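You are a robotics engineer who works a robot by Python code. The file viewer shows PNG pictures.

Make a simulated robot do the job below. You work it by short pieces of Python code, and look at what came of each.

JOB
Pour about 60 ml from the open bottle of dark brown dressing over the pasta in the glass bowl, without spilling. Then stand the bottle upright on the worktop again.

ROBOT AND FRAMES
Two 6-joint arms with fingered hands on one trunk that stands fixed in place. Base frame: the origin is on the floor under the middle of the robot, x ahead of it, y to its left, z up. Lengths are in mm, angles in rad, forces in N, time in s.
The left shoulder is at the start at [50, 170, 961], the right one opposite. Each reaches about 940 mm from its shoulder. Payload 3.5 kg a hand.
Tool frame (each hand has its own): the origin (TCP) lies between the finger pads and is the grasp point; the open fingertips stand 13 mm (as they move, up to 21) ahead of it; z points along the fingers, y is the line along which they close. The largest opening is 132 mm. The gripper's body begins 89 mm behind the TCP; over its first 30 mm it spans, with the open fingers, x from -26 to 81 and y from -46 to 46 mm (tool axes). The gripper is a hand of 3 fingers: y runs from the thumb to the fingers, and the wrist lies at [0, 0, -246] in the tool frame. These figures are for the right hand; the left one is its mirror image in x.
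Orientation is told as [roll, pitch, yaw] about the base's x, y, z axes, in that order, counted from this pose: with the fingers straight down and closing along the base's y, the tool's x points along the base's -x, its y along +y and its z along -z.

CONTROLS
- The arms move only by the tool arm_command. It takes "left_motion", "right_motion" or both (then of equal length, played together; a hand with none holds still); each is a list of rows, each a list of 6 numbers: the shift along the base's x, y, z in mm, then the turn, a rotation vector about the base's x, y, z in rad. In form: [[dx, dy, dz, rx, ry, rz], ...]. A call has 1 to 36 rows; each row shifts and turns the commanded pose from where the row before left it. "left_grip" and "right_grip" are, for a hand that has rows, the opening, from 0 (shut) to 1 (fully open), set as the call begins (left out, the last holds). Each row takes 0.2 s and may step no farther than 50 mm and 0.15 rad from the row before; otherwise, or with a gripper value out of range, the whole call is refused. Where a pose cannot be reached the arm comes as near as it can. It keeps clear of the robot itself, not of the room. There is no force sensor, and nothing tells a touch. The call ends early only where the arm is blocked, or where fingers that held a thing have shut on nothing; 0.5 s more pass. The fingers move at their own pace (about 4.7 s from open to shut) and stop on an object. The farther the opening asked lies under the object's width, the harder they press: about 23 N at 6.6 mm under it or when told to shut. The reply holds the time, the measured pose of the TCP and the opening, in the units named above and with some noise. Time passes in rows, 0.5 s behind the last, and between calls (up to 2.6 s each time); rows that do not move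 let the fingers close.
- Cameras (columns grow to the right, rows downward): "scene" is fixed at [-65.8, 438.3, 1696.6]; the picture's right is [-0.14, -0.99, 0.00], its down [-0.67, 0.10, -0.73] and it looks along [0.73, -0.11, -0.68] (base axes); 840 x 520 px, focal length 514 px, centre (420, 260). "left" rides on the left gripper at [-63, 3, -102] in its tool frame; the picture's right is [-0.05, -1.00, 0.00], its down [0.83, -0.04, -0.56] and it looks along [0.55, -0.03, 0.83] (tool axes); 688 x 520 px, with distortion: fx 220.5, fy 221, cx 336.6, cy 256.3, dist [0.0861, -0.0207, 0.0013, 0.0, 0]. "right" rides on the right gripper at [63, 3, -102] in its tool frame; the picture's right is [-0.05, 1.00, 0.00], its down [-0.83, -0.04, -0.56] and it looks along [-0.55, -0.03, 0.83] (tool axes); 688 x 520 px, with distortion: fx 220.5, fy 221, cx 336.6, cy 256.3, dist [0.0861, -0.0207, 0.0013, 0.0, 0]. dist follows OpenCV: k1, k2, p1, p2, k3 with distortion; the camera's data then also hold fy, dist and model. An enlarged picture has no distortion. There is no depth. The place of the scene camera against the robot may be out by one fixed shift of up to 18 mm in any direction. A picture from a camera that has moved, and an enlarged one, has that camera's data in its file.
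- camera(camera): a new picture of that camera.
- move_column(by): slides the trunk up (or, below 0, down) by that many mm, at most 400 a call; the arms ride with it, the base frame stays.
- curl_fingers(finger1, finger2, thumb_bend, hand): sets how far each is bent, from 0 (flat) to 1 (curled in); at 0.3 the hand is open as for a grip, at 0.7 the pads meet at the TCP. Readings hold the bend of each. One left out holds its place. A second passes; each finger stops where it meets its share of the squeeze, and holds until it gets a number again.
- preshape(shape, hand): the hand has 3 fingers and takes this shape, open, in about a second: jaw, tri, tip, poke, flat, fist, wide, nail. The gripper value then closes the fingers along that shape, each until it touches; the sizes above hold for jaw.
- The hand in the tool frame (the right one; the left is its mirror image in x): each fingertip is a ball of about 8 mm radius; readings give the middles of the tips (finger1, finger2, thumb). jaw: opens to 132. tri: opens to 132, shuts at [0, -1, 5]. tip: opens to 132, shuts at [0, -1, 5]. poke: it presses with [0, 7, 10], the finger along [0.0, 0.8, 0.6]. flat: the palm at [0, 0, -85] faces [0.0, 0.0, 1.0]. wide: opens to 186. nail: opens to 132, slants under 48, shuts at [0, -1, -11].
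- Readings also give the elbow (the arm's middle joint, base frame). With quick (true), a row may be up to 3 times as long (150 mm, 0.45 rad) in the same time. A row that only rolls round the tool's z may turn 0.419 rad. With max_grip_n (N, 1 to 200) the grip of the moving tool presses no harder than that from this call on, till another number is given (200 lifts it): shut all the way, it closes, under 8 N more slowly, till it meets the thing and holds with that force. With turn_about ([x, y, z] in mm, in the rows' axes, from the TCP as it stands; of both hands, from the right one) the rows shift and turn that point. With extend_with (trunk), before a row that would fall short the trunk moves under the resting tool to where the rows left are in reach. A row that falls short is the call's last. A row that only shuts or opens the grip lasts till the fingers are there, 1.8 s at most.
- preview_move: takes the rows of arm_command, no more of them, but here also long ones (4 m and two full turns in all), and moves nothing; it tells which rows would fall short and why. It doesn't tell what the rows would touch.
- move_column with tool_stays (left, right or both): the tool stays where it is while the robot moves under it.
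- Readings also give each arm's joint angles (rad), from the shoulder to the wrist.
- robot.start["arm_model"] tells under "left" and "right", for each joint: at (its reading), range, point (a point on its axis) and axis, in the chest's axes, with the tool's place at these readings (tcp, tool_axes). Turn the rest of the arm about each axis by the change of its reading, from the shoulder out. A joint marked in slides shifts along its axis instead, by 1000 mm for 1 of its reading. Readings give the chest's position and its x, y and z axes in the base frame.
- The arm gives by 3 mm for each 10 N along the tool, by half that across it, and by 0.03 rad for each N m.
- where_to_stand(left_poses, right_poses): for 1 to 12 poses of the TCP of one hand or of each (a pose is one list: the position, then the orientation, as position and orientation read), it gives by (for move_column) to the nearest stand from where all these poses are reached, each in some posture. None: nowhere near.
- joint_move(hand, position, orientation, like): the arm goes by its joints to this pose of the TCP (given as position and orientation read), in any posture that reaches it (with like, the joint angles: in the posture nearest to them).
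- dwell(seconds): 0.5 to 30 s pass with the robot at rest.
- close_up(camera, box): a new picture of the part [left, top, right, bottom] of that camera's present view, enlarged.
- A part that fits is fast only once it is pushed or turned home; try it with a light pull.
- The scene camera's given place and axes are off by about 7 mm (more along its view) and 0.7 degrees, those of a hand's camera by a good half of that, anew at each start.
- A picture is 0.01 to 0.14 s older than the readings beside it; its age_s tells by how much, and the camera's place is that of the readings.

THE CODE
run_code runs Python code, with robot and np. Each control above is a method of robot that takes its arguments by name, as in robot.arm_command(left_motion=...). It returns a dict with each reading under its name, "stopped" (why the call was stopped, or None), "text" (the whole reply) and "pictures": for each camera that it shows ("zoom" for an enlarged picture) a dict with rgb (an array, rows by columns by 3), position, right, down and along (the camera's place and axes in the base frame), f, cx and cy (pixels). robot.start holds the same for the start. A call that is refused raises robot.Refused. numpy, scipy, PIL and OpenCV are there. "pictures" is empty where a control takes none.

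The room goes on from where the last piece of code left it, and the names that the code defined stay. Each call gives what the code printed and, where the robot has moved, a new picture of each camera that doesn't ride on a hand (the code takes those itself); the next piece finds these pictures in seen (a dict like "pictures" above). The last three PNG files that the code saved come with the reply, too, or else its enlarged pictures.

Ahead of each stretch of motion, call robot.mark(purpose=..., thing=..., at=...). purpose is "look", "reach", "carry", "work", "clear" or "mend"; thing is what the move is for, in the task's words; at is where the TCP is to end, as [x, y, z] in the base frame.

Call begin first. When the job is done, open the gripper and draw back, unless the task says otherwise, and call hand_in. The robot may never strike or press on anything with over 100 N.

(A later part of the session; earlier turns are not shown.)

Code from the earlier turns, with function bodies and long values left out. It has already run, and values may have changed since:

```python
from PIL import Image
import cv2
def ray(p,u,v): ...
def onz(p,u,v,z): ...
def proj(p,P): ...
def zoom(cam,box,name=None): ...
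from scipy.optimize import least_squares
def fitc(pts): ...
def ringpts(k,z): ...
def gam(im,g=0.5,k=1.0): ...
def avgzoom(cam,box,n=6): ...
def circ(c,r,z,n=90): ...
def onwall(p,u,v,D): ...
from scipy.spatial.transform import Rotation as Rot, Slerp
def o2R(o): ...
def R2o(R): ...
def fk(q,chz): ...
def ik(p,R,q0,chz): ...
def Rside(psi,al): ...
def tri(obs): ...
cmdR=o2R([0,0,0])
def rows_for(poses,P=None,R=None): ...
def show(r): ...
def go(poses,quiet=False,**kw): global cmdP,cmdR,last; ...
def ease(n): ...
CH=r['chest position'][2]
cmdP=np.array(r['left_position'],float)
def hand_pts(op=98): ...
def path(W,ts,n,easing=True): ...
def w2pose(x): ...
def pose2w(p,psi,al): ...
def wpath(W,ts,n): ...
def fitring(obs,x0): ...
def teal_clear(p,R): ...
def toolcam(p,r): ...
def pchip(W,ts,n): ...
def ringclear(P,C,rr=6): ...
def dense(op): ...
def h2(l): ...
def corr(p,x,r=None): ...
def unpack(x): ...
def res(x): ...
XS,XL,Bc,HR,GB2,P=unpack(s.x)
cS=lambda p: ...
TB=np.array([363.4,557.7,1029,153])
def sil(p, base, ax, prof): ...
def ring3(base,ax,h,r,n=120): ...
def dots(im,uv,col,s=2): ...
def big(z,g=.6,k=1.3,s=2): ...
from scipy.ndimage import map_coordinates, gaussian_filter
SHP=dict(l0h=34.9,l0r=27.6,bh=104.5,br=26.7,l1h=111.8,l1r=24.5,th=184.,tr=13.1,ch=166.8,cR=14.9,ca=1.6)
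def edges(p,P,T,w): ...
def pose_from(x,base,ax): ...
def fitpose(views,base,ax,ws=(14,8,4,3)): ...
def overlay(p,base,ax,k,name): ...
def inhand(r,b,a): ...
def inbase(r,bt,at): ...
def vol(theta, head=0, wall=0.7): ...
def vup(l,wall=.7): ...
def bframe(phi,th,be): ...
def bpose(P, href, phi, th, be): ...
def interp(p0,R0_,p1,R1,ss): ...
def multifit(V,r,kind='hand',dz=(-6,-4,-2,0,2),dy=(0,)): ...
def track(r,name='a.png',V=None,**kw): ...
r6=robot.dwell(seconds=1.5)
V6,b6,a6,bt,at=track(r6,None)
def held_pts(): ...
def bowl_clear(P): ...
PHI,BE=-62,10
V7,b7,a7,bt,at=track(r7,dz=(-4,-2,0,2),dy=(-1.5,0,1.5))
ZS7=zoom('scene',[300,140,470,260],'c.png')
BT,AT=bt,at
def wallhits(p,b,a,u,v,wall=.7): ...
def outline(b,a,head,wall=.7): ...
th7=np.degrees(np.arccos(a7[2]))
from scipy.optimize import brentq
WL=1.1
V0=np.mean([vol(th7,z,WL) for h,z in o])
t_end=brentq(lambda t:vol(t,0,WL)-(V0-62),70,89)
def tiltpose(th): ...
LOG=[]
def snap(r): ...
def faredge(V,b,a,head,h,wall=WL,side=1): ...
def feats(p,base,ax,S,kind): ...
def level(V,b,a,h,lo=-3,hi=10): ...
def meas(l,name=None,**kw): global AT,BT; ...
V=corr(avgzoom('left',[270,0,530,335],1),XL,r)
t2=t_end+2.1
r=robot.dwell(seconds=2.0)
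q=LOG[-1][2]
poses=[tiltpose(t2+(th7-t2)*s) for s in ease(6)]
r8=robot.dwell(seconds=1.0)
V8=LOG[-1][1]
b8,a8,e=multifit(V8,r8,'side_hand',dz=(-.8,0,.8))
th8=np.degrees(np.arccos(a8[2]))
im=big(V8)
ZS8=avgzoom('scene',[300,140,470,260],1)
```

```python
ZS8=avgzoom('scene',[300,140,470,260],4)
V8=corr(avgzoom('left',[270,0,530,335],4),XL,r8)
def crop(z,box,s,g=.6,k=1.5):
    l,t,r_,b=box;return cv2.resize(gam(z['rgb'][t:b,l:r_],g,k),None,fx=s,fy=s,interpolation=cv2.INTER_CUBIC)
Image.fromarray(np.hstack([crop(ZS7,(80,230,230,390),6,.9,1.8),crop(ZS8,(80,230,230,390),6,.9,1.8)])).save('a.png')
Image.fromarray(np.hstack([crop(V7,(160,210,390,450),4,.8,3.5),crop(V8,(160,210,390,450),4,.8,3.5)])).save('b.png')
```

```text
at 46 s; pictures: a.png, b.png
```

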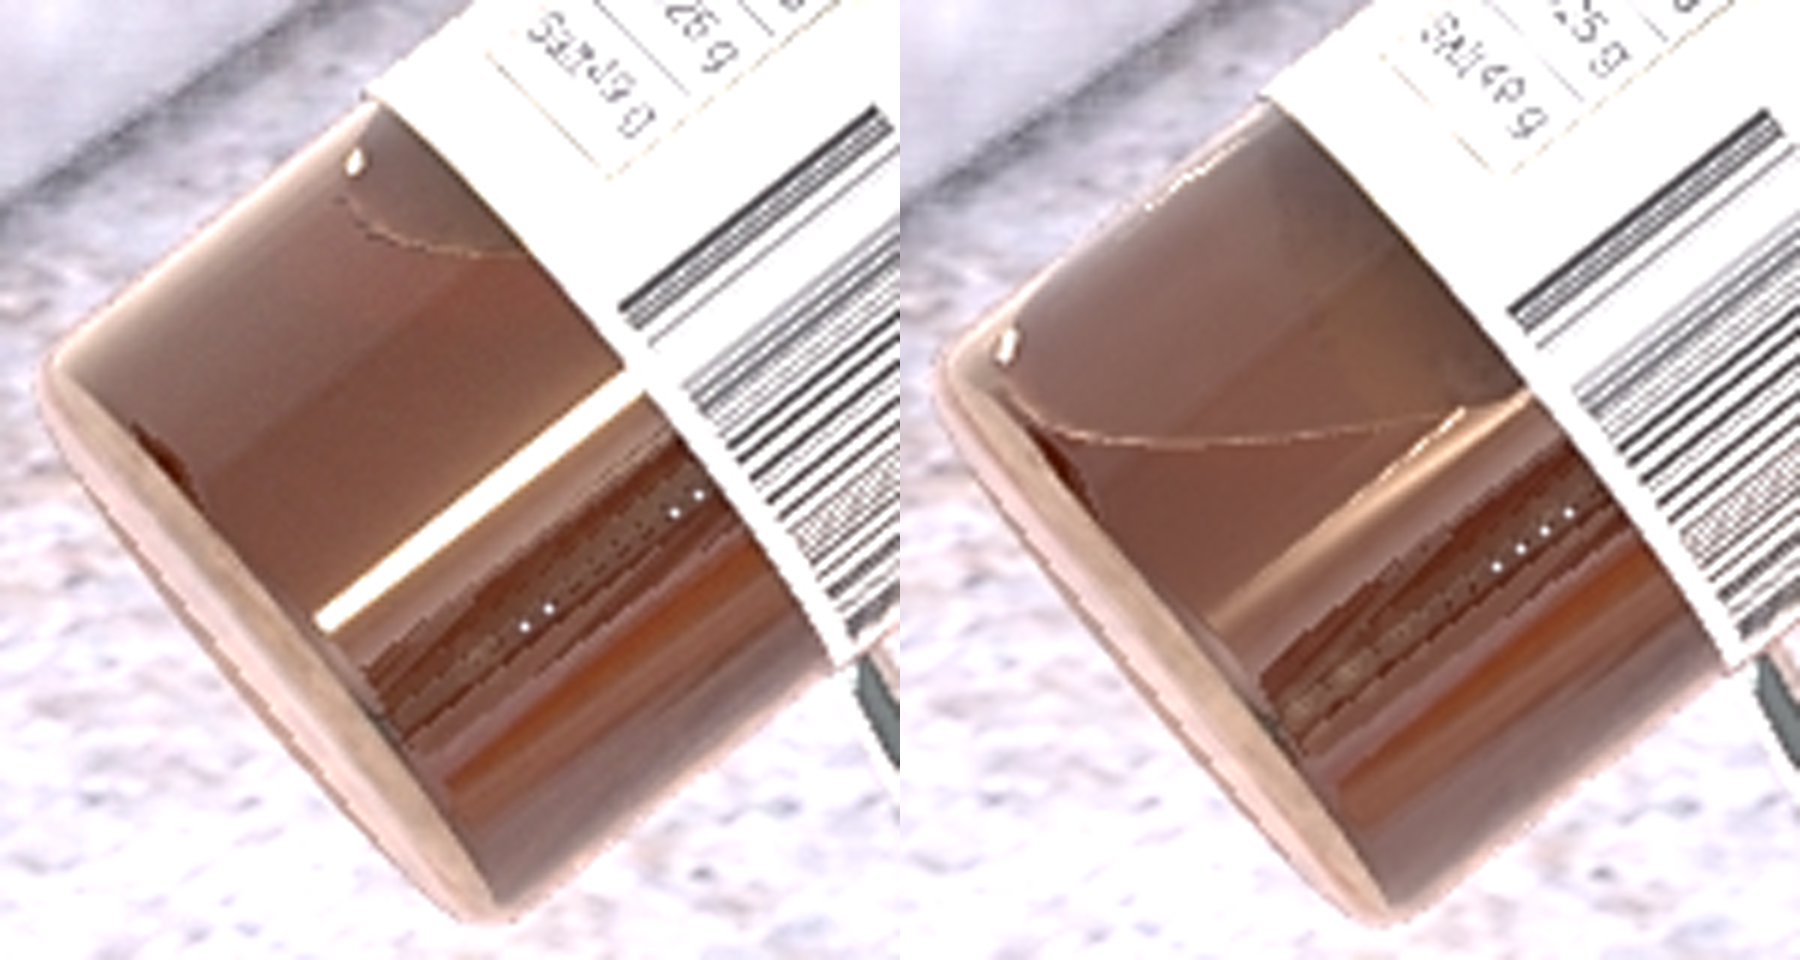

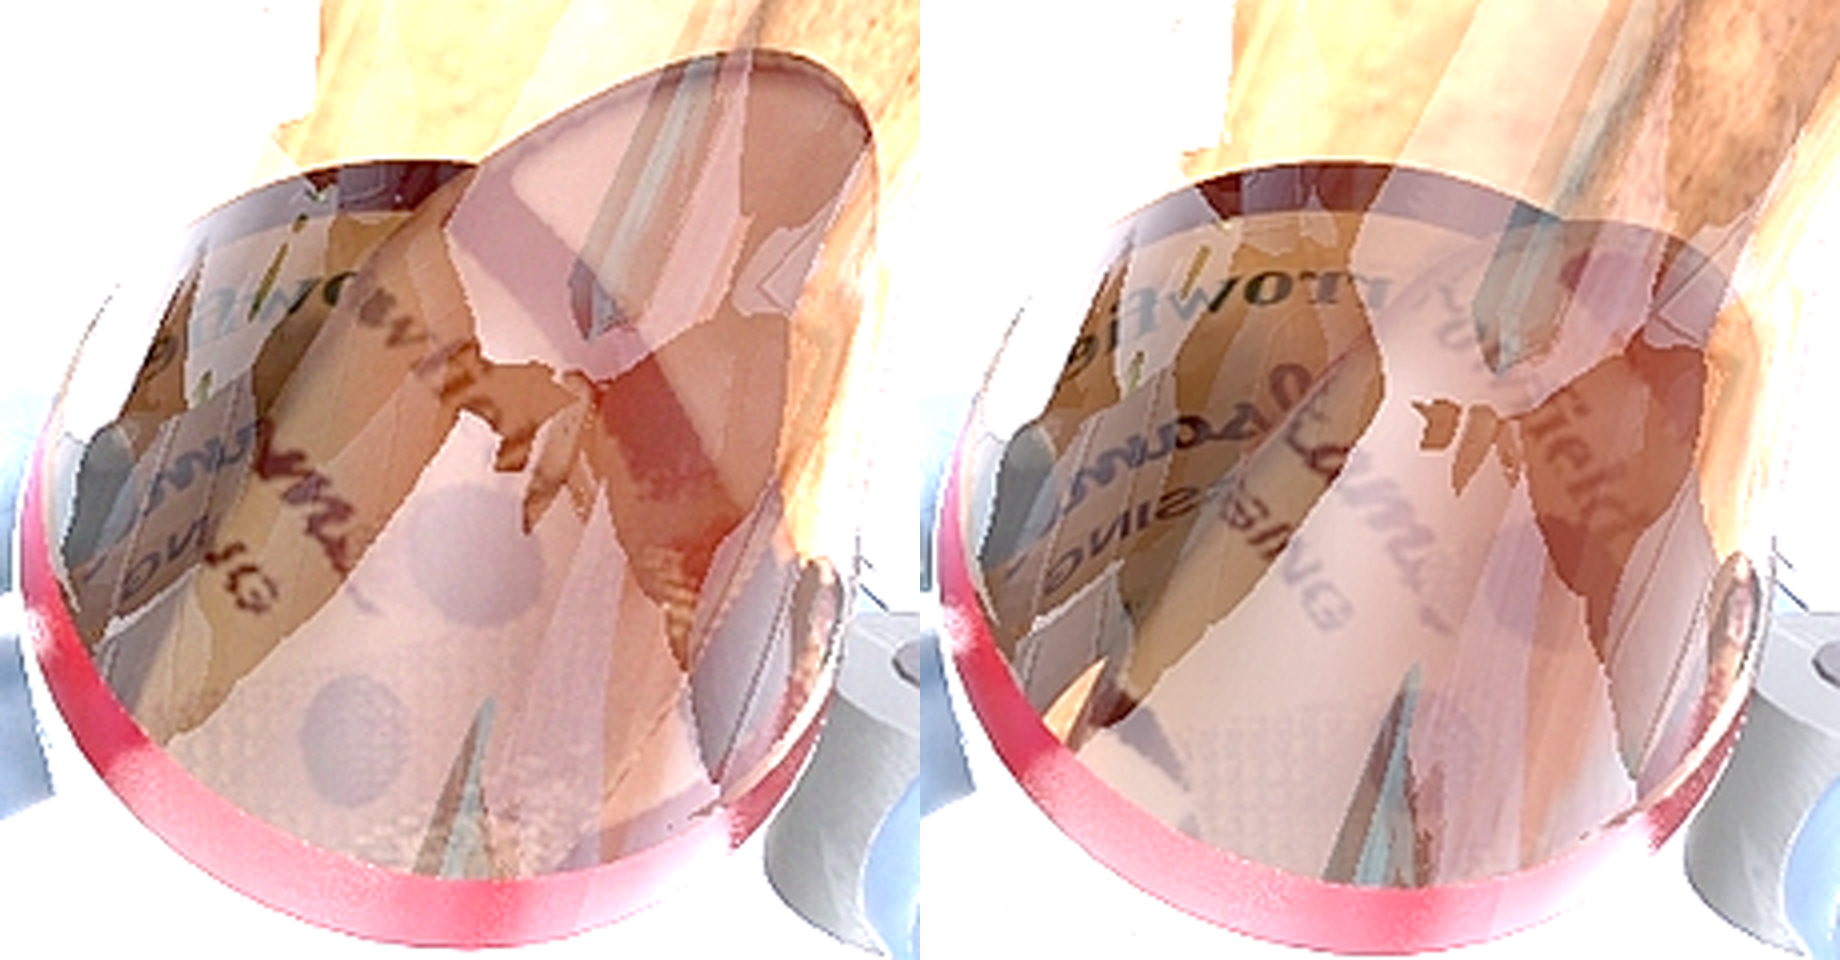

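```python
def cs6(l,off=0): return [((u-off+.5)/6-.5+80,(v+.5)/6-.5+230) for u,v in l]
def cs4(l,off=0): return [((u-off+.5)/4-.5+160,(v+.5)/4-.5+210) for u,v in l]
def scenefit(q,b,a,cor):
    def pts(bb):
        e=q['position']-bb;e-=(e@a)*a;D=np.linalg.norm(e);e/=D;f=np.cross(a,e);c=28/D
        P=[bb+34.9*a+28*(c*e+s*np.sqrt(1-c*c)*f) for s in (1,-1)];uv=proj(q,P);return uv[np.argsort(uv[:,0])]
    s=least_squares(lambda x:np.r_[(pts(b+x)-np.array(cor)).ravel(),x*.02],np.zeros(3));print('shift',s.x,s.fun[:4]);return b+s.x
for nm,q,b,a,cor,line in (('before',cS(ZS7),b7,a7,cs6([(365,97),(838,668)]),cs6([(380,234),(420,247),(470,254),(510,254)])),
      ('after',cS(ZS8),b8,a8,cs6([(1258,99),(1738,672)],900),cs6([(1070,433),(1120,441),(1200,444),(1300,435),(1400,422),(1460,410)],900))):
    bb=scenefit(q,b,a,cor);th=np.degrees(np.arccos(a[2]))
    print(nm,th.round(2),[(round(h),round(z,1),round(vol(th,z,WL),1)) for h,z in np.array([wallhits(q,bb,a,u,v,WL)[0] for u,v in line]).tolist()])
for nm,q,b,a,line in (('before',V7,b7,a7,cs4([(190,545),(245,440),(340,295),(415,212),(478,163),(560,113),(660,68)])),
     ('after',V8,b8,a8,cs4([(1078,745),(1103,688),(1225,495),(1270,425),(1330,365),(1410,290),(1490,238),(1565,220)],920))):
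    th=np.degrees(np.arccos(a[2]))
    print(nm,th.round(2),[(round(h),round(z,1),round(vol(th,z,WL),1)) for h,z in np.array([wallhits(q,b,a,u,v,WL)[-1] for u,v in line]).tolist()])
```

```text
shift [ 16.62   1.08 -14.84] [ 0.72 -0.67 -0.73  0.68]
before 70.14 [(27, -16.7, np.float64(202.0)), (28, -16.5, np.float64(202.8)), (31, -16.4, np.float64(203.3)), (33, -16.3, np.float64(203.9))]
shift [ 10.58   0.39 -10.09] [ 1.14 -0.97 -1.15  0.98]
after 69.59 [(6, -25.8, np.float64(160.3)), (8, -25.7, np.float64(161.0)), (13, -25.6, np.float64(161.7)), (19, -25.4, np.float64(162.6)), (25, -25.4, np.float64(162.6)), (29, -25.3, np.float64(163.3))]
before 70.14 [(65, -14.6, np.float64(211.5)), (79, -14.6, np.float64(211.8)), (96, -15.1, np.float64(209.3)), (107, -15.5, np.float64(207.6)), (114, -15.5, np.float64(207.7)), (122, -15.4, np.float64(208.0)), (130, -15.5, np.float64(207.6))]
after 69.59 [(20, -27.6, np.float64(150.4)), (30, -26.9, np.float64(154.6)), (66, -26.0, np.float64(159.1)), (77, -25.0, np.float64(165.0)), (87, -25.6, np.float64(161.7)), (98, -25.9, np.float64(159.8)), (108, -25.8, np.float64(160.7)), (115, -25.8, np.float64(160.6))]
at 46 s; pictures: none, as the robot has not moved
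```

```python
print([len(l) for l in LOG])
Image.fromarray(np.hstack([crop(LOG[i][2],(60,260,290,510),3,.9,1.7) for i in (0,1,3)])).save('a.png')
Image.fromarray(np.hstack([crop(LOG[i][1],(160,210,390,450),4,.8,3) for i in (0,1)])).save('b.png')
Image.fromarray(np.hstack([crop(LOG[i][1],(160,210,390,450),4,.8,3) for i in (2,3)])).save('c.png')
```

```text
[3, 3, 2, 3, 3]
at 46 s; pictures: b.png, c.png
```

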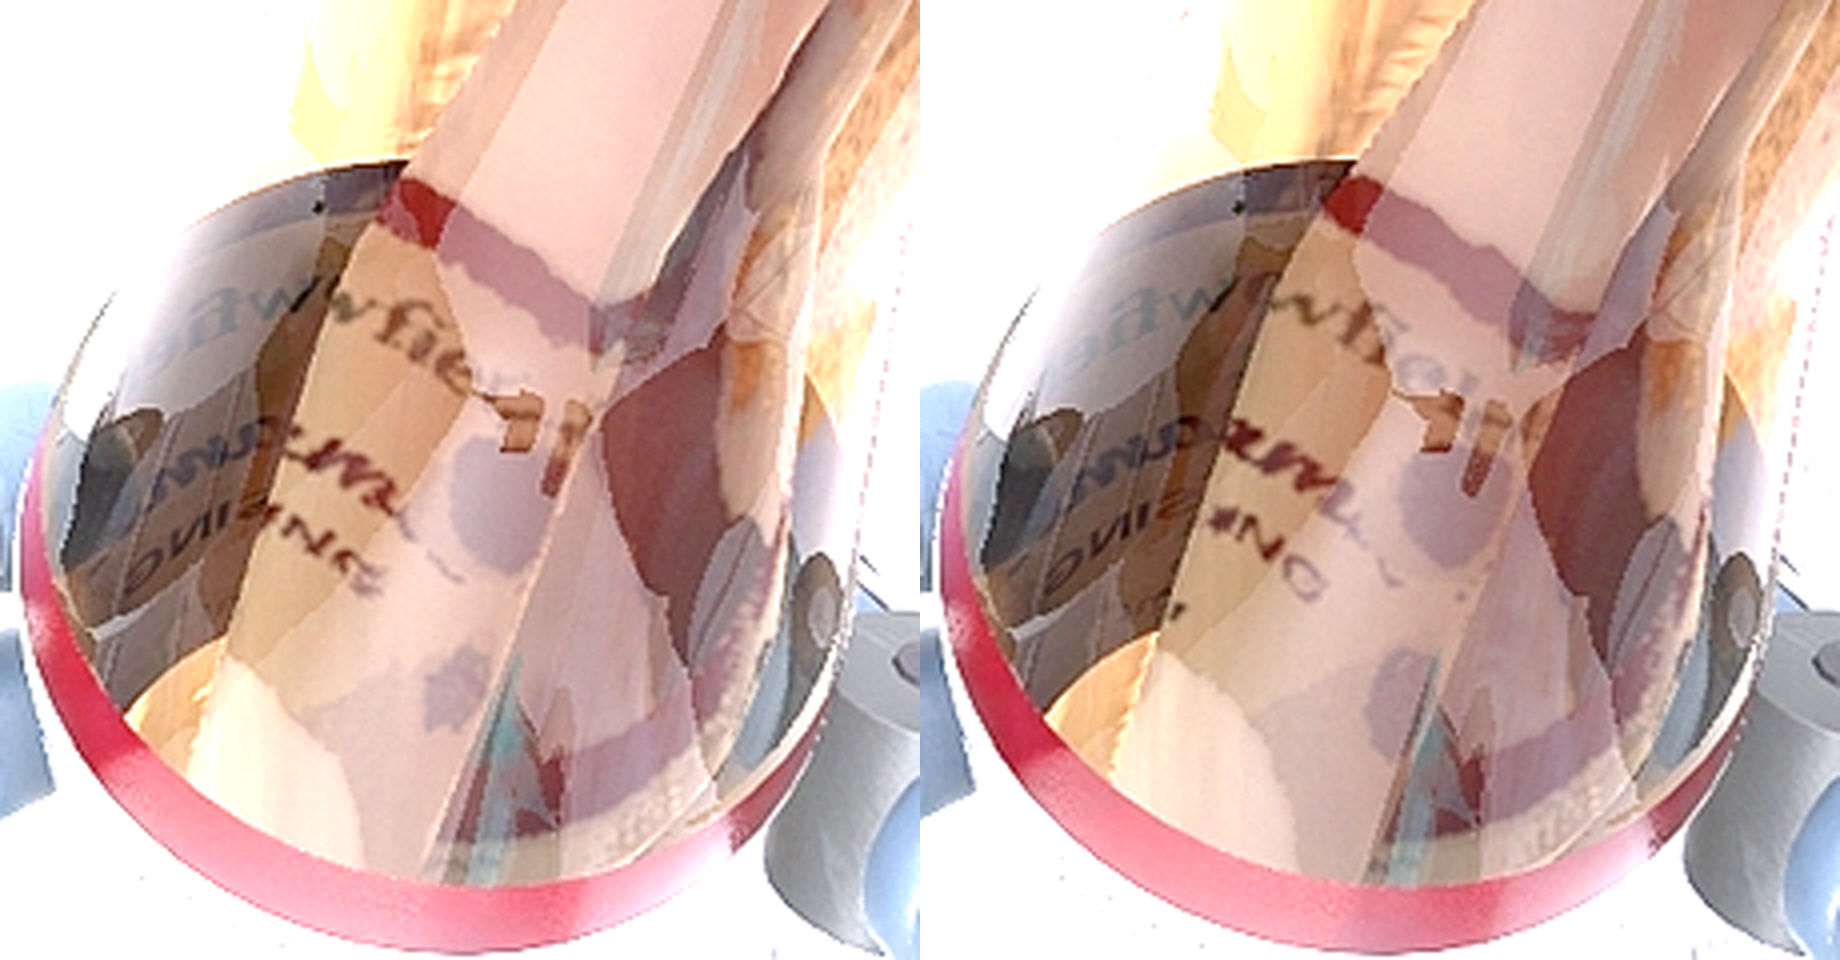

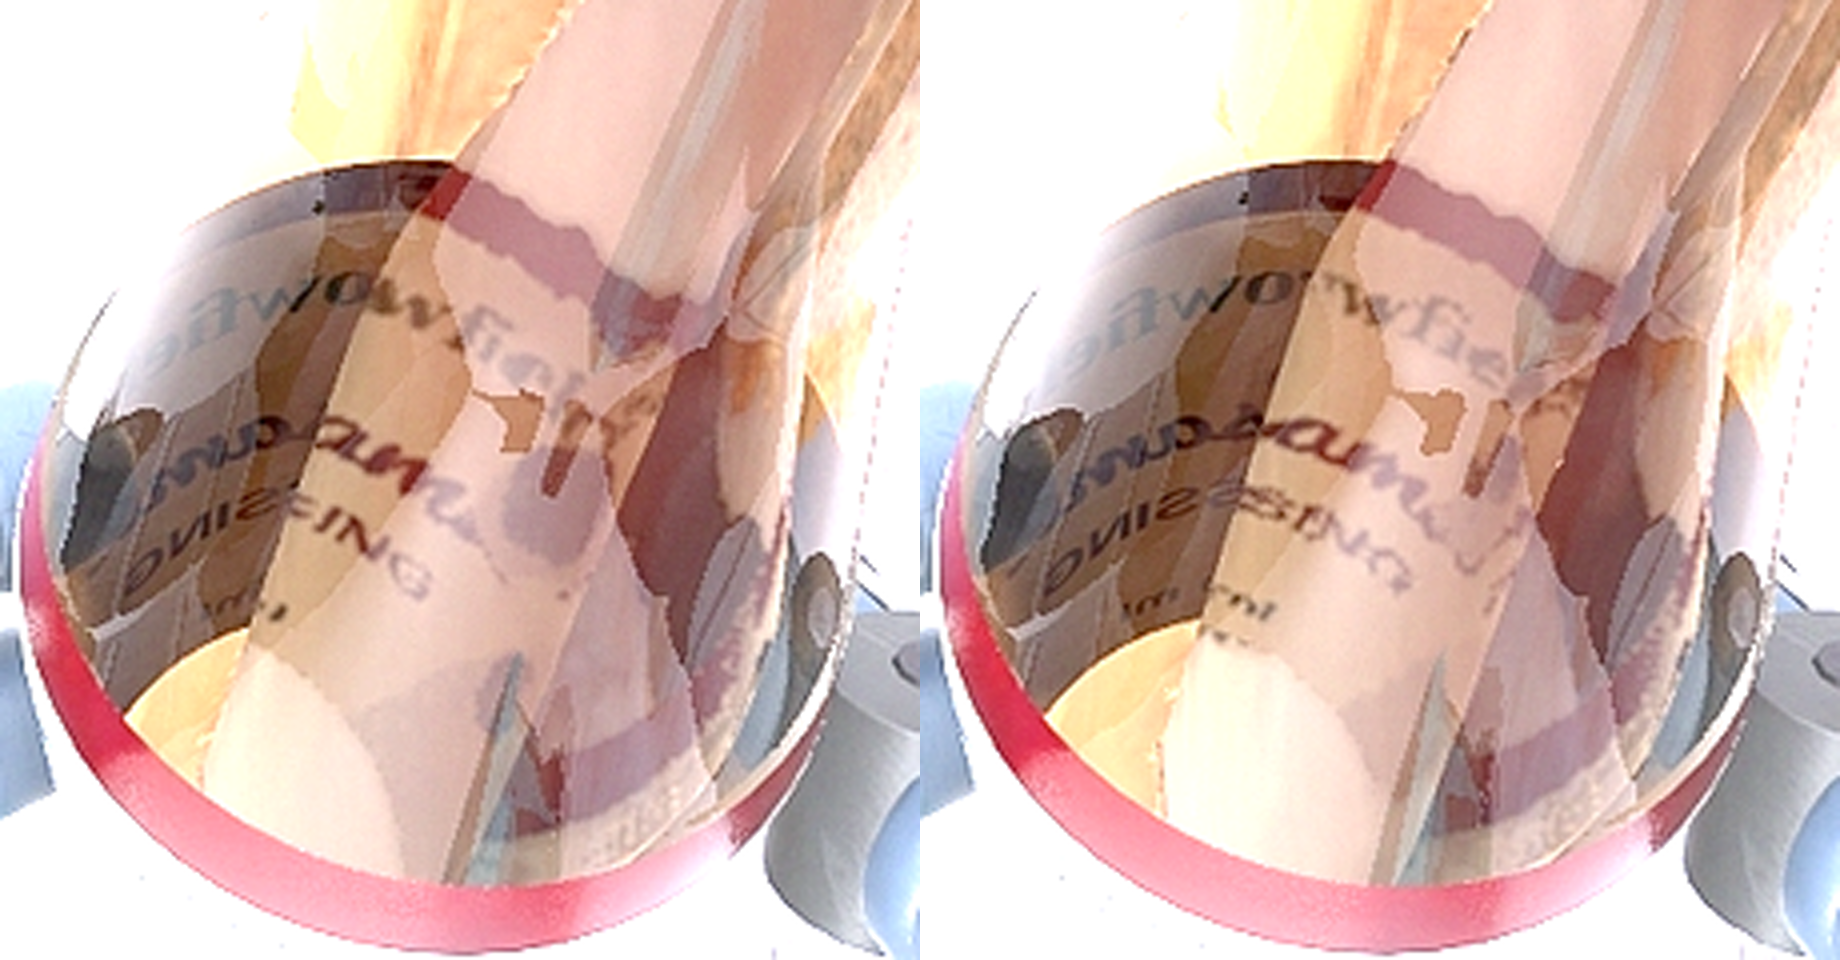

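```python
PTS=[cs4([(224,640),(258,520),(292,415),(335,285),(372,225),(408,162),(460,85)]),
cs4([(1158,635),(1198,510),(1230,410),(1275,280),(1318,215),(1358,162),(1420,80)],920),
cs4([(249,630),(295,495),(322,412),(378,272),(418,212),(452,162),(520,82)]),
cs4([(1198,625),(1232,490),(1258,410),(1310,268),(1352,210),(1388,162),(1445,80)],920)]
FIT=[]
for l,pts in zip(LOG,PTS):
    r_,V=l[:2];b,a,e=multifit(V,r_,'side_hand',dz=(-.8,0,.8));th=np.degrees(np.arccos(a[2]));FIT.append((b,a,th));at=inhand(r_,b,a)[1]
    o=np.array([wallhits(V,b,a,u,v,WL)[-1] for u,v in pts])
    print(r_['time'],th.round(2),'lat',np.degrees(np.arcsin(-at[1])).round(2),o[:,0].round(),o[:,1].round(1),np.array([vol(th,z,WL) for z in o[:,1]]).round())
print('lat now',np.degrees(np.arcsin(-inhand(r8,b8,a8)[1][1])))
Image.fromarray(np.hstack([crop(LOG[i][2],(60,260,290,510),3,.9,1.7) for i in (0,3)])).save('d.png')
```

```text
30.5 82.83 lat 3.94 [ 38.  63.  80.  97. 105. 114. 124.] [5.2 5.5 5.5 5.4 4.4 4.7 4.8] [193. 196. 195. 195. 187. 189. 190.]
32.6 82.82 lat 3.77 [ 37.  64.  81.  98. 106. 114. 125.] [3.5 3.7 3.9 3.9 2.9 2.7 2.7] [180. 182. 184. 184. 176. 174. 175.]
32.6 82.82 lat 3.77 [ 37.  66.  80.  99. 107. 114. 125.] [2.2 2.4 2.7 2.3 1.7 1.8 1.6] [171. 172. 174. 172. 166. 167. 166.]
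42.1 85.28 lat 4.02 [ 37.  67.  80.  99. 107. 114. 126.] [5.  5.9 5.8 5.2 4.1 3.8 3.9] [157. 164. 163. 159. 150. 148. 149.]
lat now 3.9654475516993593
at 46 s; pictures: d.png
```

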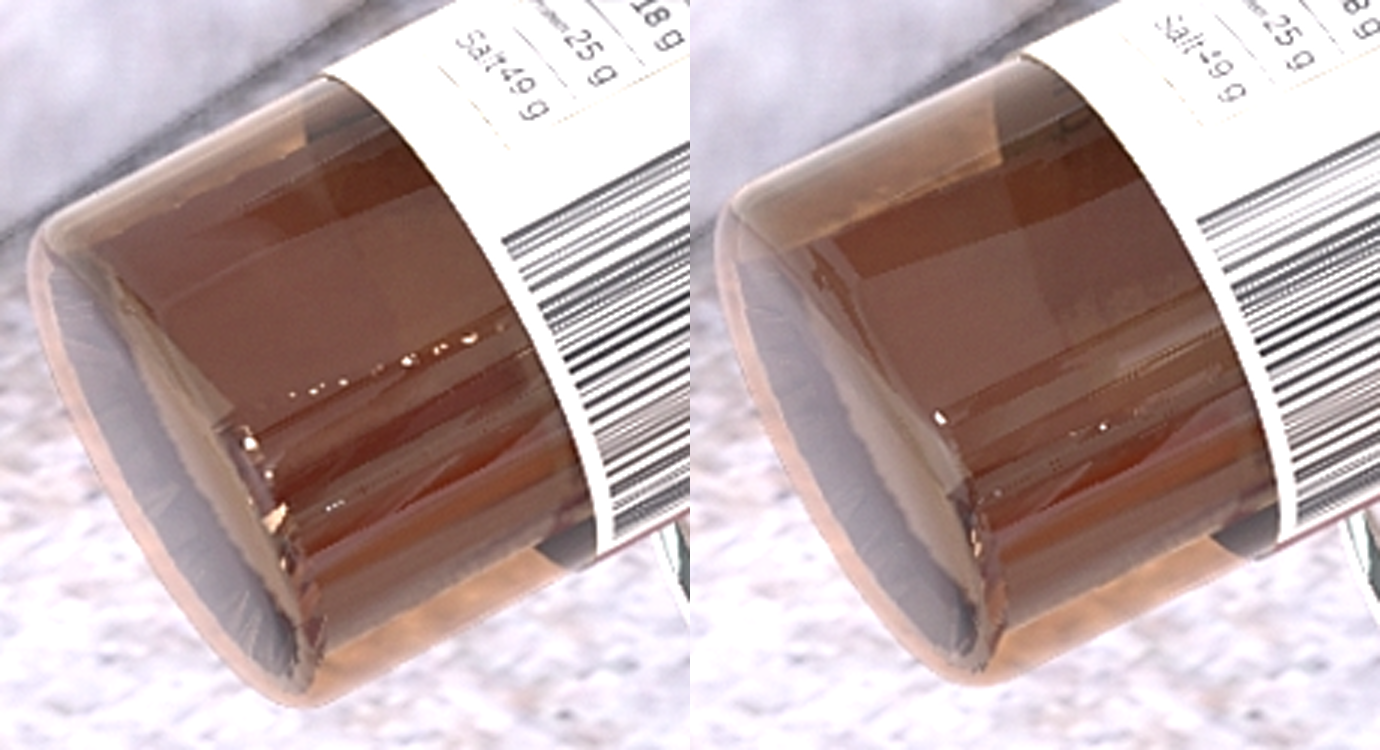

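```python
TH=np.arange(66,90,.25);VT=np.array([vol(t,0,WL) for t in TH])
def sim(par,V,tt,ang,T):
    k,n,h0=par;out=[];ts=np.arange(tt[0],T[-1]+.03,.02)
    for t in ts:
        h=(V-np.interp(np.interp(t,tt,ang),TH,VT))/7.5-h0
        if h>0: V-=k*(h/6)**n*.02
        out.append(V)
    return np.interp(T,ts,out)
e10=np.r_[0,ease(10)];e3=np.r_[0,ease(3)];e6=np.r_[0,ease(6)]
tt=np.r_[28.6+.2*np.arange(11),39.15+.2*np.arange(4),43.95+.2*np.arange(7)]
ang=np.r_[70+12.9*e10,82.9+2.2*e3,85.1-15.4*e6]
T=[30.75,32.85,38.8,42.35,46];obs=np.array([203.5,192,182,168,161.5])
for n in (2.5,3.5):
    s=least_squares(lambda x:sim((x[0],n,x[1]),205.5,tt,ang,T)-obs,[5,0]);par=(s.x[0],n,s.x[1]);print(par,s.fun)
    for d in (1.0,1.2,1.5):
        o=[]
        for D in (2.5,3,3.5,4):
            t_=np.r_[.2*np.arange(8),1.4+D+.2*np.arange(7)];a_=np.r_[69.7+(15.4+d)*np.r_[0,ease(7)],85.1+d-(15.4+d)*e6]
            o.append(161.5-sim(par,161.5,t_,a_,[t_[-1]])[0])
        print(d,np.round(o,1))
```

```text
(np.float64(2.686425922456927), 2.5, np.float64(-0.7937077865708436)) [-0.51  2.96  0.25 -1.21 -0.29]
1.0 [12.  13.5 14.9 16.2]
1.2 [13.2 14.8 16.4 17.8]
1.5 [15.2 17.  18.7 20.2]
(np.float64(0.7267603473103497), 3.5, np.float64(-3.496500448007189)) [-0.53  3.01  0.18 -1.21 -0.27]
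1.0 [11.9 13.4 14.8 16.1]
1.2 [13.2 14.8 16.3 17.7]
1.5 [15.2 17.  18.6 20.2]
at 46 s; pictures: none, as the robot has not moved
```

```python
t3=t2+1.2
poses=[tiltpose(th7+(t3-th7)*s) for s in ease(7)]+[tiltpose(t3)]*18+[tiltpose(t3+(th7-t3)*s) for s in ease(6)]+[tiltpose(th7)]*4
robot.mark(purpose='work',thing='pour dressing over the pasta in the glass bowl',at=poses[-1][0].tolist())
r9=go(poses)
V9=corr(avgzoom('left',[270,0,530,335],2),XL,r9);ZS9=avgzoom('scene',[300,140,470,260],2)
V9=corr(avgzoom('left',[270,0,530,335],3),XL,r9);ZS9=avgzoom('scene',[300,140,470,260],3)
b9,a9,e=multifit(V9,r9,'side_hand',dz=(-.8,0,.8));th9=np.degrees(np.arccos(a9[2]));print(th9,e)
Image.fromarray(np.hstack([crop(ZS8,(80,230,230,390),6,.9,1.8),crop(ZS9,(80,230,230,390),6,.9,1.8)])).save('a.png')
Image.fromarray(np.hstack([crop(V8,(160,210,390,450),4,.8,3.5),crop(V9,(160,210,390,450),4,.8,3.5)])).save('b.png')
```

```text
t 53.4 stopped None pos [794.4, 462.5, 1091.9] ori [1.227, -0.276, -0.451] open 46.0 q [0.148, 1.51, 0.0, 0.211, -1.194, -0.895, 1.669] chest [0.6, 0.6, 1212.3]
69.68127600707706 0.30117570417335343
at 53 s; pictures: scene, a.png, b.png
```

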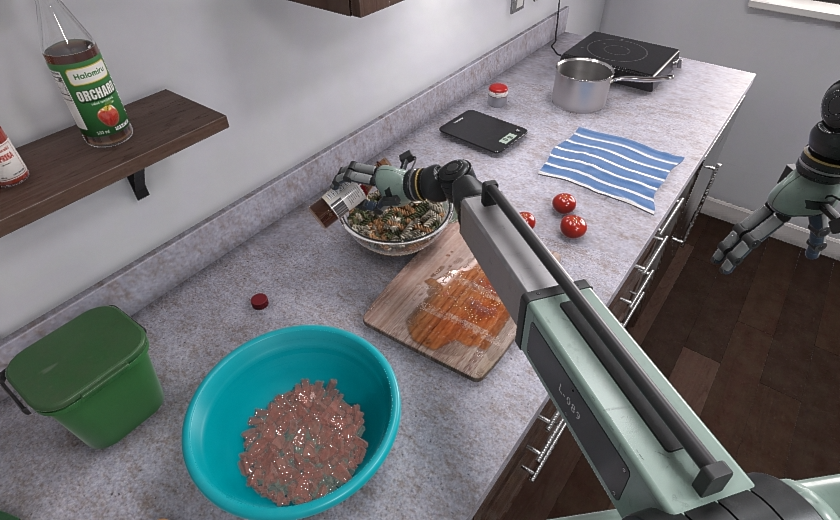

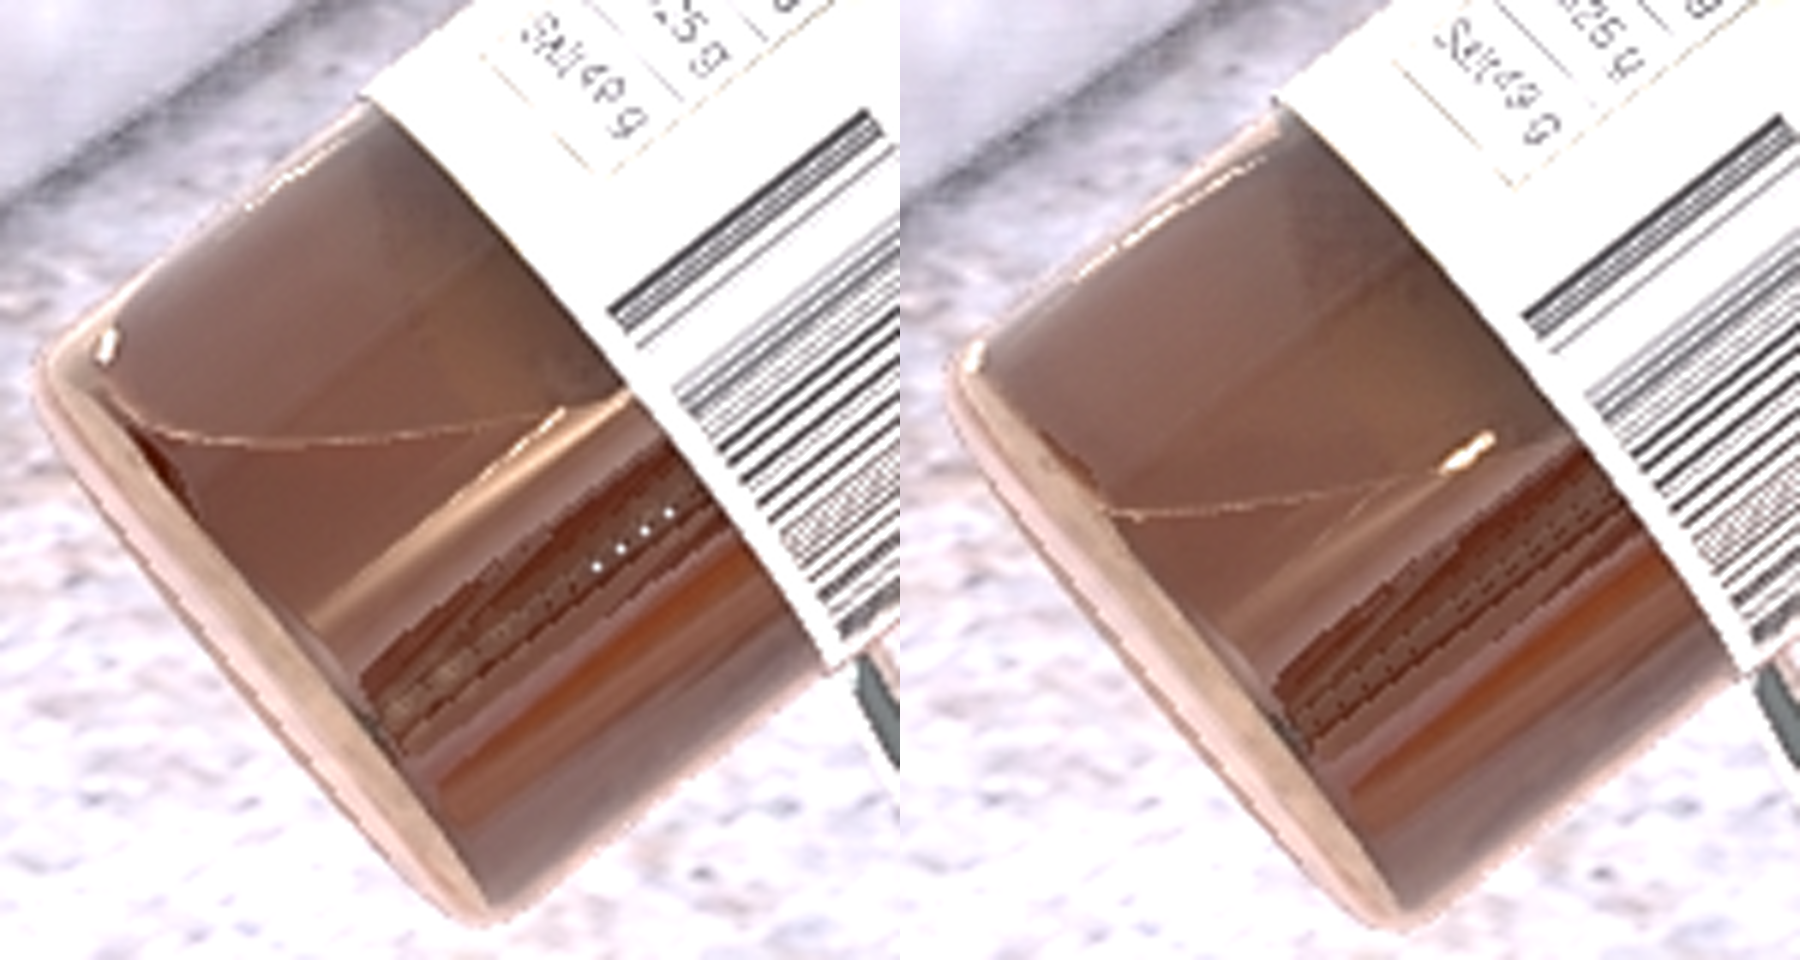

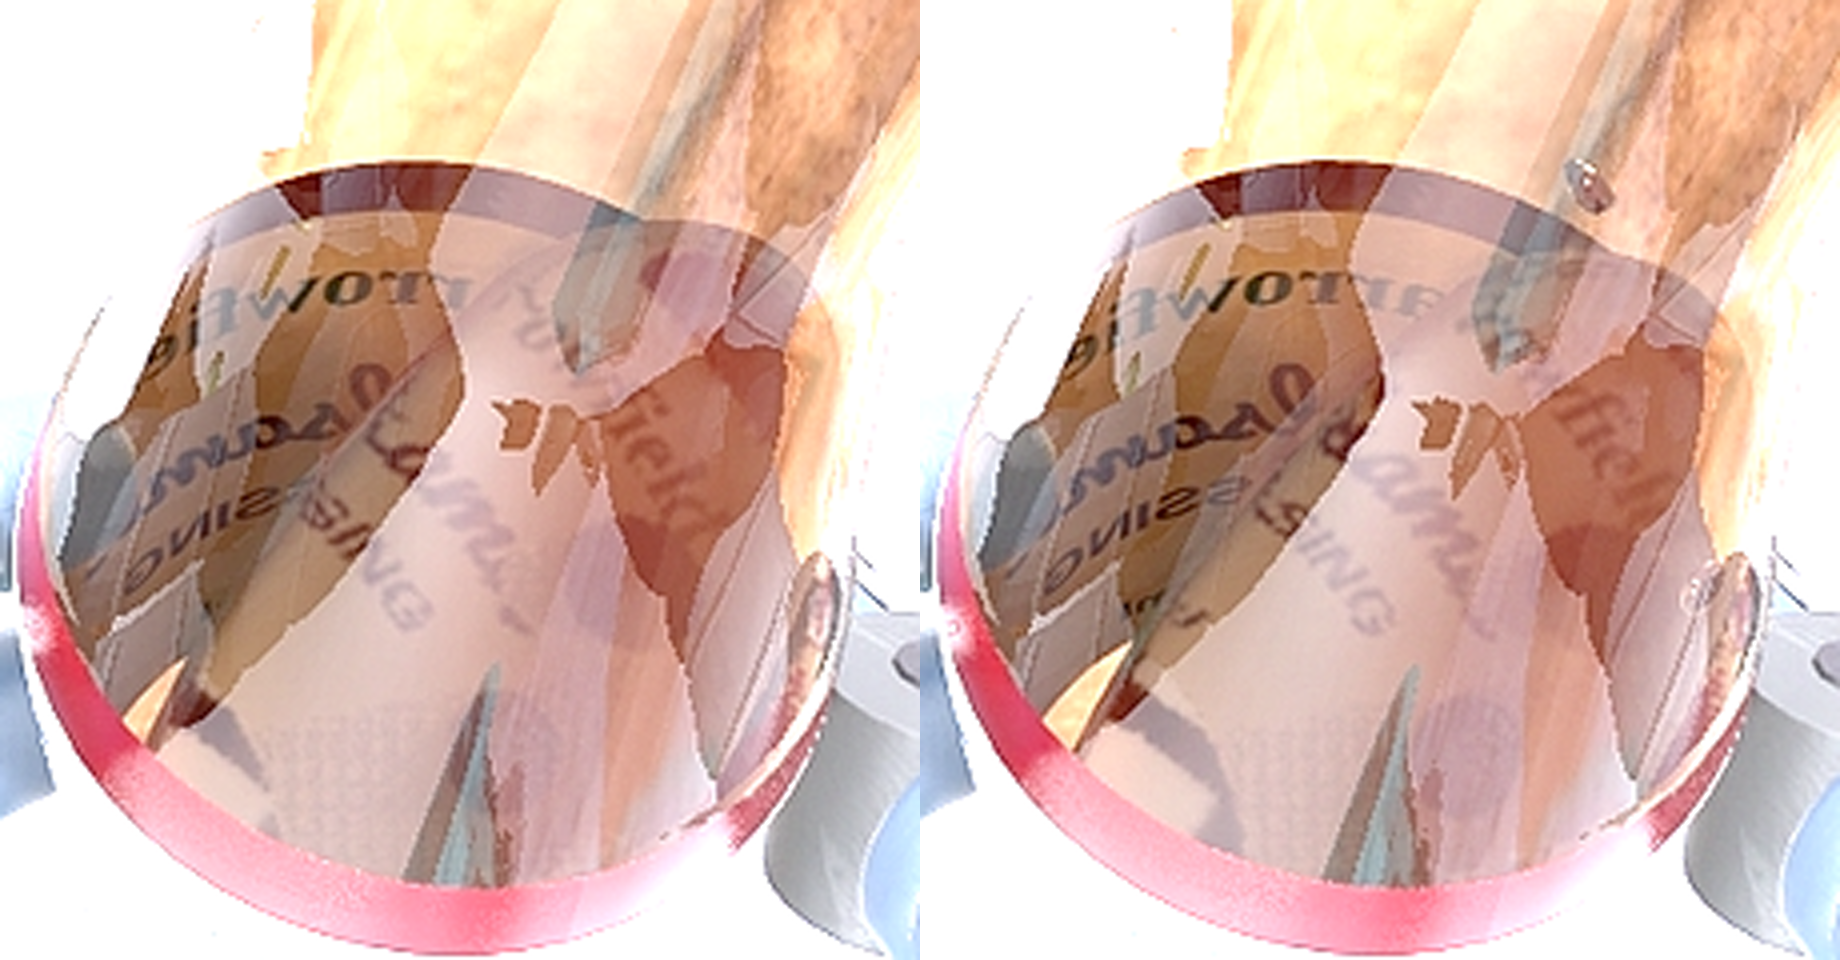

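```python
q=cS(ZS9);bb=scenefit(q,b9,a9,cs6([(1273,103),(1750,678)],900))
print('scene',[(round(h),round(float(vol(th9,z,WL)),1)) for h,z in np.array([wallhits(q,bb,a9,u,v,WL)[0] for u,v in cs6([(1140,516),(1200,513),(1300,497),(1380,481),(1440,467)],900)]).tolist()])
print('hand',[(round(h),round(float(vol(th9,z,WL)),1)) for h,z in np.array([wallhits(V9,b9,a9,u,v,WL)[-1] for u,v in cs4([(1120,662),(1165,590),(1245,485),(1310,410),(1370,365),(1445,305),(1540,260),(1615,255)],920)]).tolist()])
L9=robot.camera(camera='left')['pictures']['left']
Image.fromarray(L9['rgb']).resize((1376,1040),Image.LANCZOS).save('a.png')
Image.fromarray(big(ZS9,.8,1)).save('b.png')
```

```text
shift [10.5   0.19 -9.58] [ 0.79 -0.69 -0.8   0.7 ]
scene [(5, 145.6), (9, 146.7), (15, 147.9), (21, 148.8), (25, 149.5)]
hand [(36, 156.1), (50, 156.4), (69, 155.5), (81, 155.6), (89, 149.3), (99, 147.2), (110, 149.8), (117, 152.4)]
at 53 s; pictures: a.png, b.png
```

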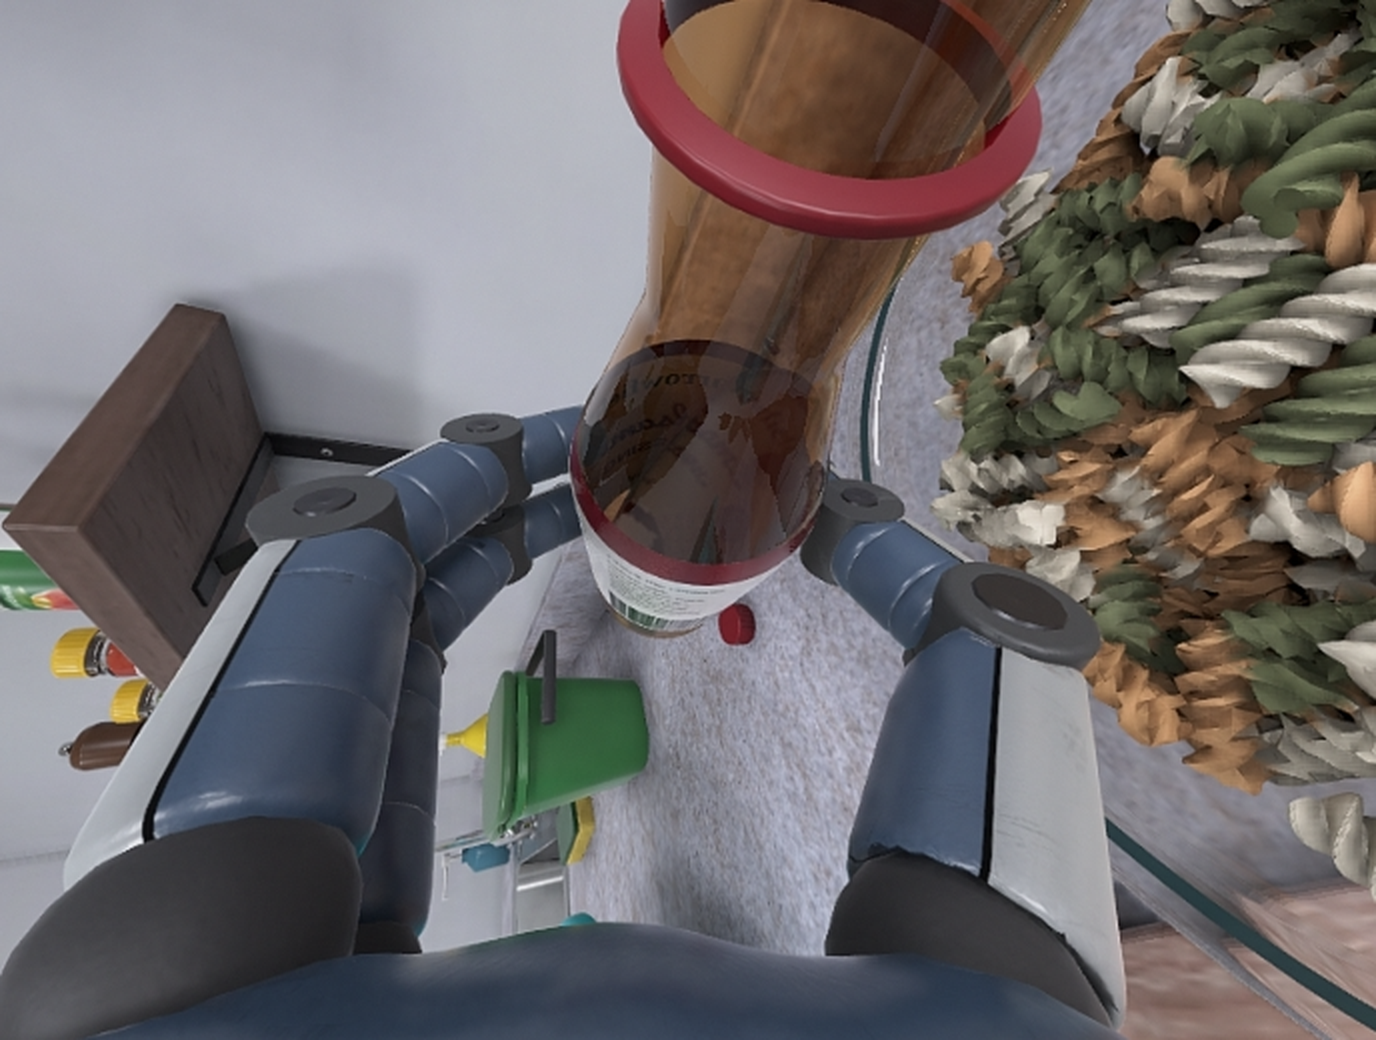

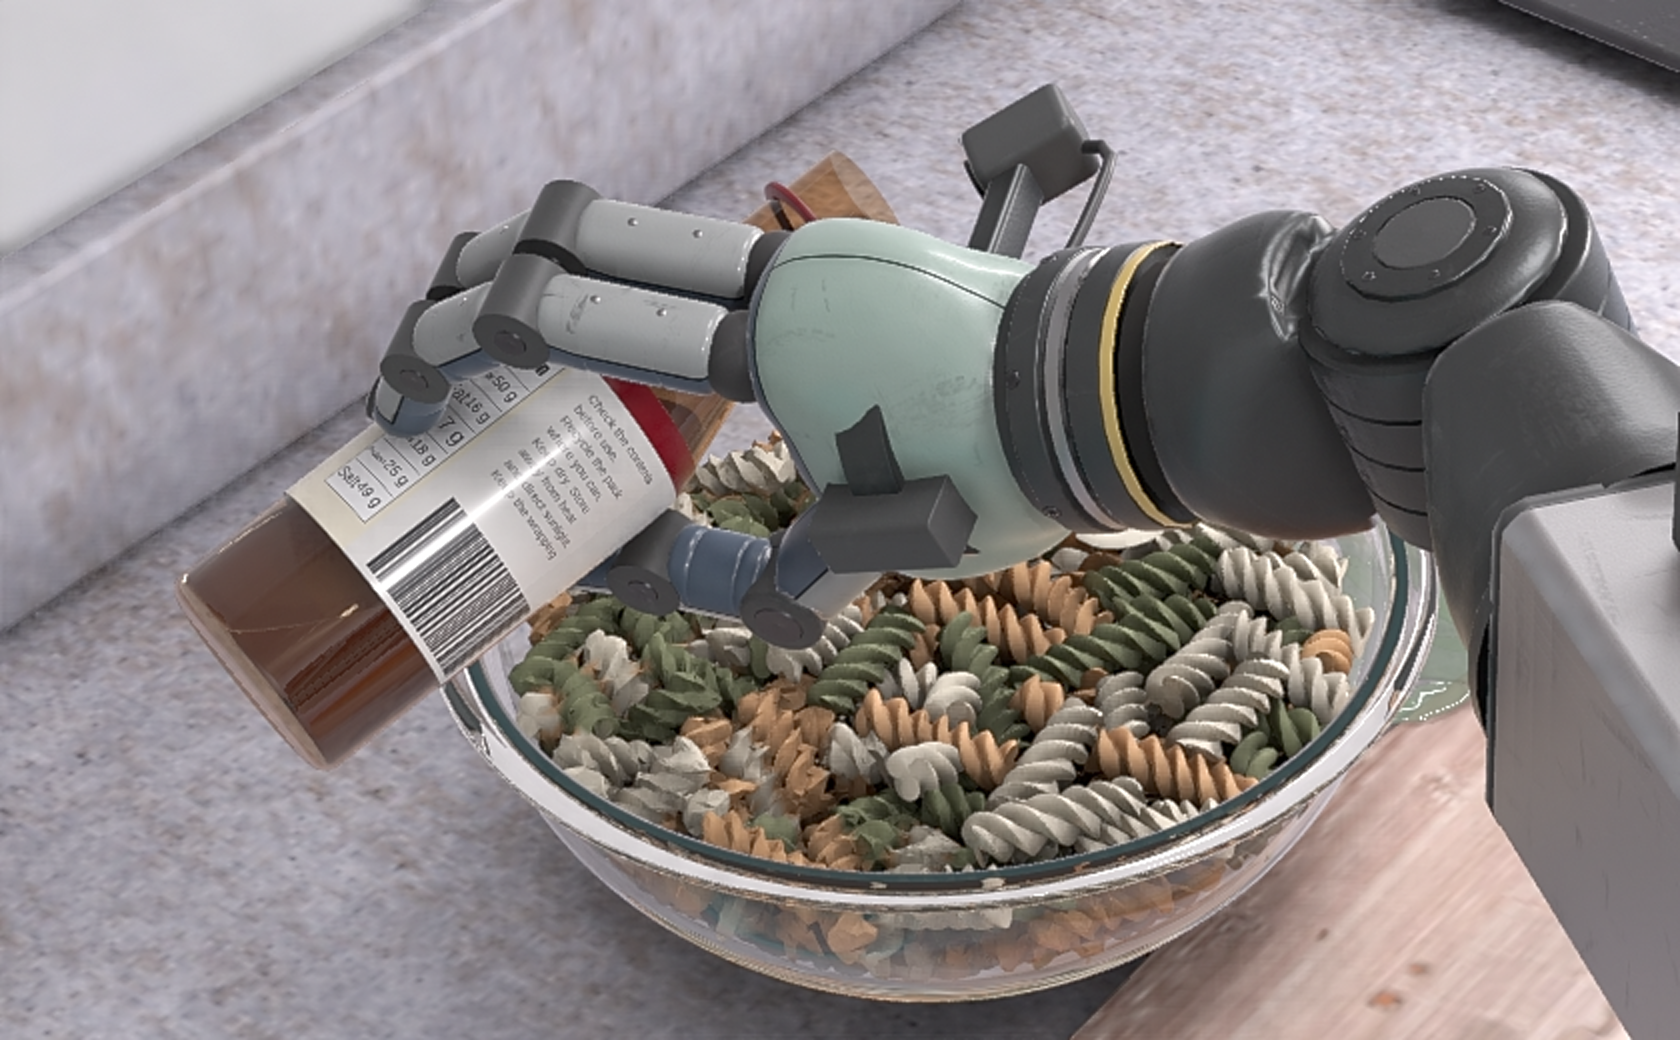

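```python
BT,AT=inhand(r6,b6,a6)
g0=cmdP+cmdR@(BT+80*AT);home=np.array([577.,746.])
X=pchip([[*g0,PHI,70,BE],[712,590,1086,-36,26,4],[596,724,1052,-7,1,0],[*home,908.6+80+16,-3,0,0]],[0,2.3,4.0,5.2],26)
poses=[bpose(x[:3],80,*x[3:]) for x in X]
ps,Rs=bpose(g0,80,PHI,70,BE);dv=Rot.from_matrix(cmdR@Rs.T).as_rotvec()
poses=[(p,Rot.from_rotvec(dv*max(0,1-(i+1)/8)).as_matrix()@R) for i,(p,R) in enumerate(poses)]
HH=held_pts();q=np.array(r9['left_joint angles']);cb=[];ct=[]
for (p,R) in poses:
    q=ik(p,R,q,CH);P=p+HH@R.T;cb.append(round(bowl_clear(P)));ct.append(round(ringclear(P,TB)))
print(cb,ct,q,teal_clear(*poses[-1]))
pv=robot.preview_move(left_motion=rows_for(poses+[bpose([*home,908],0,-3,0,0)]))['text'];print(pv)
assert pv.startswith('every row') and min(cb)>15 and min(ct)>15
robot.mark(purpose='carry',thing='bottle of dark brown dressing',at=poses[-1][0].tolist())
r10=go(poses)
V10,b10,a10,bt,at=track(r10,dz=(-1.6,-.8,0,.8,1.6))
ZG2=zoom('scene',[325,160,475,270],'b.png')
```

```text
[27, 28, 28, 29, 32, 37, 45, 54, 63, 74, 86, 98, 114, 133, 155, 176, 191, 203, 212, 215, 215, 213, 210, 206, 204, 203] [223, 219, 213, 206, 198, 189, 180, 172, 165, 158, 151, 144, 137, 123, 109, 96, 84, 74, 66, 60, 53, 46, 39, 32, 28, 26] [ 0.64  1.46  0.    0.22 -0.9  -0.95  2.9 ] (np.float64(115.0), np.float64(79.0))
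every row is in reach
left fingertips at the last pose, as now bent (base frame): [[547.0, 758.0, 997.0], [545.0, 746.0, 976.0], [608.0, 751.0, 991.0]]
t 59.5 stopped None pos [568.1, 749.0, 1007.0] ori [-0.119, -0.963, 1.668] open 45.8 q [0.635, 1.466, 0.0, 0.215, -0.899, -0.955, 2.887] chest [0.4, 1.0, 1212.3]
base [575.21 743.86 925.3 ] tilt 0.4 ax [ 0.38  0.11 57.3 ] err 0.5 | in hand [ 4.66 -7.51 -2.84] pitch 34.52 lat 4.27
at 60 s; pictures: scene, a.png, b.png
```

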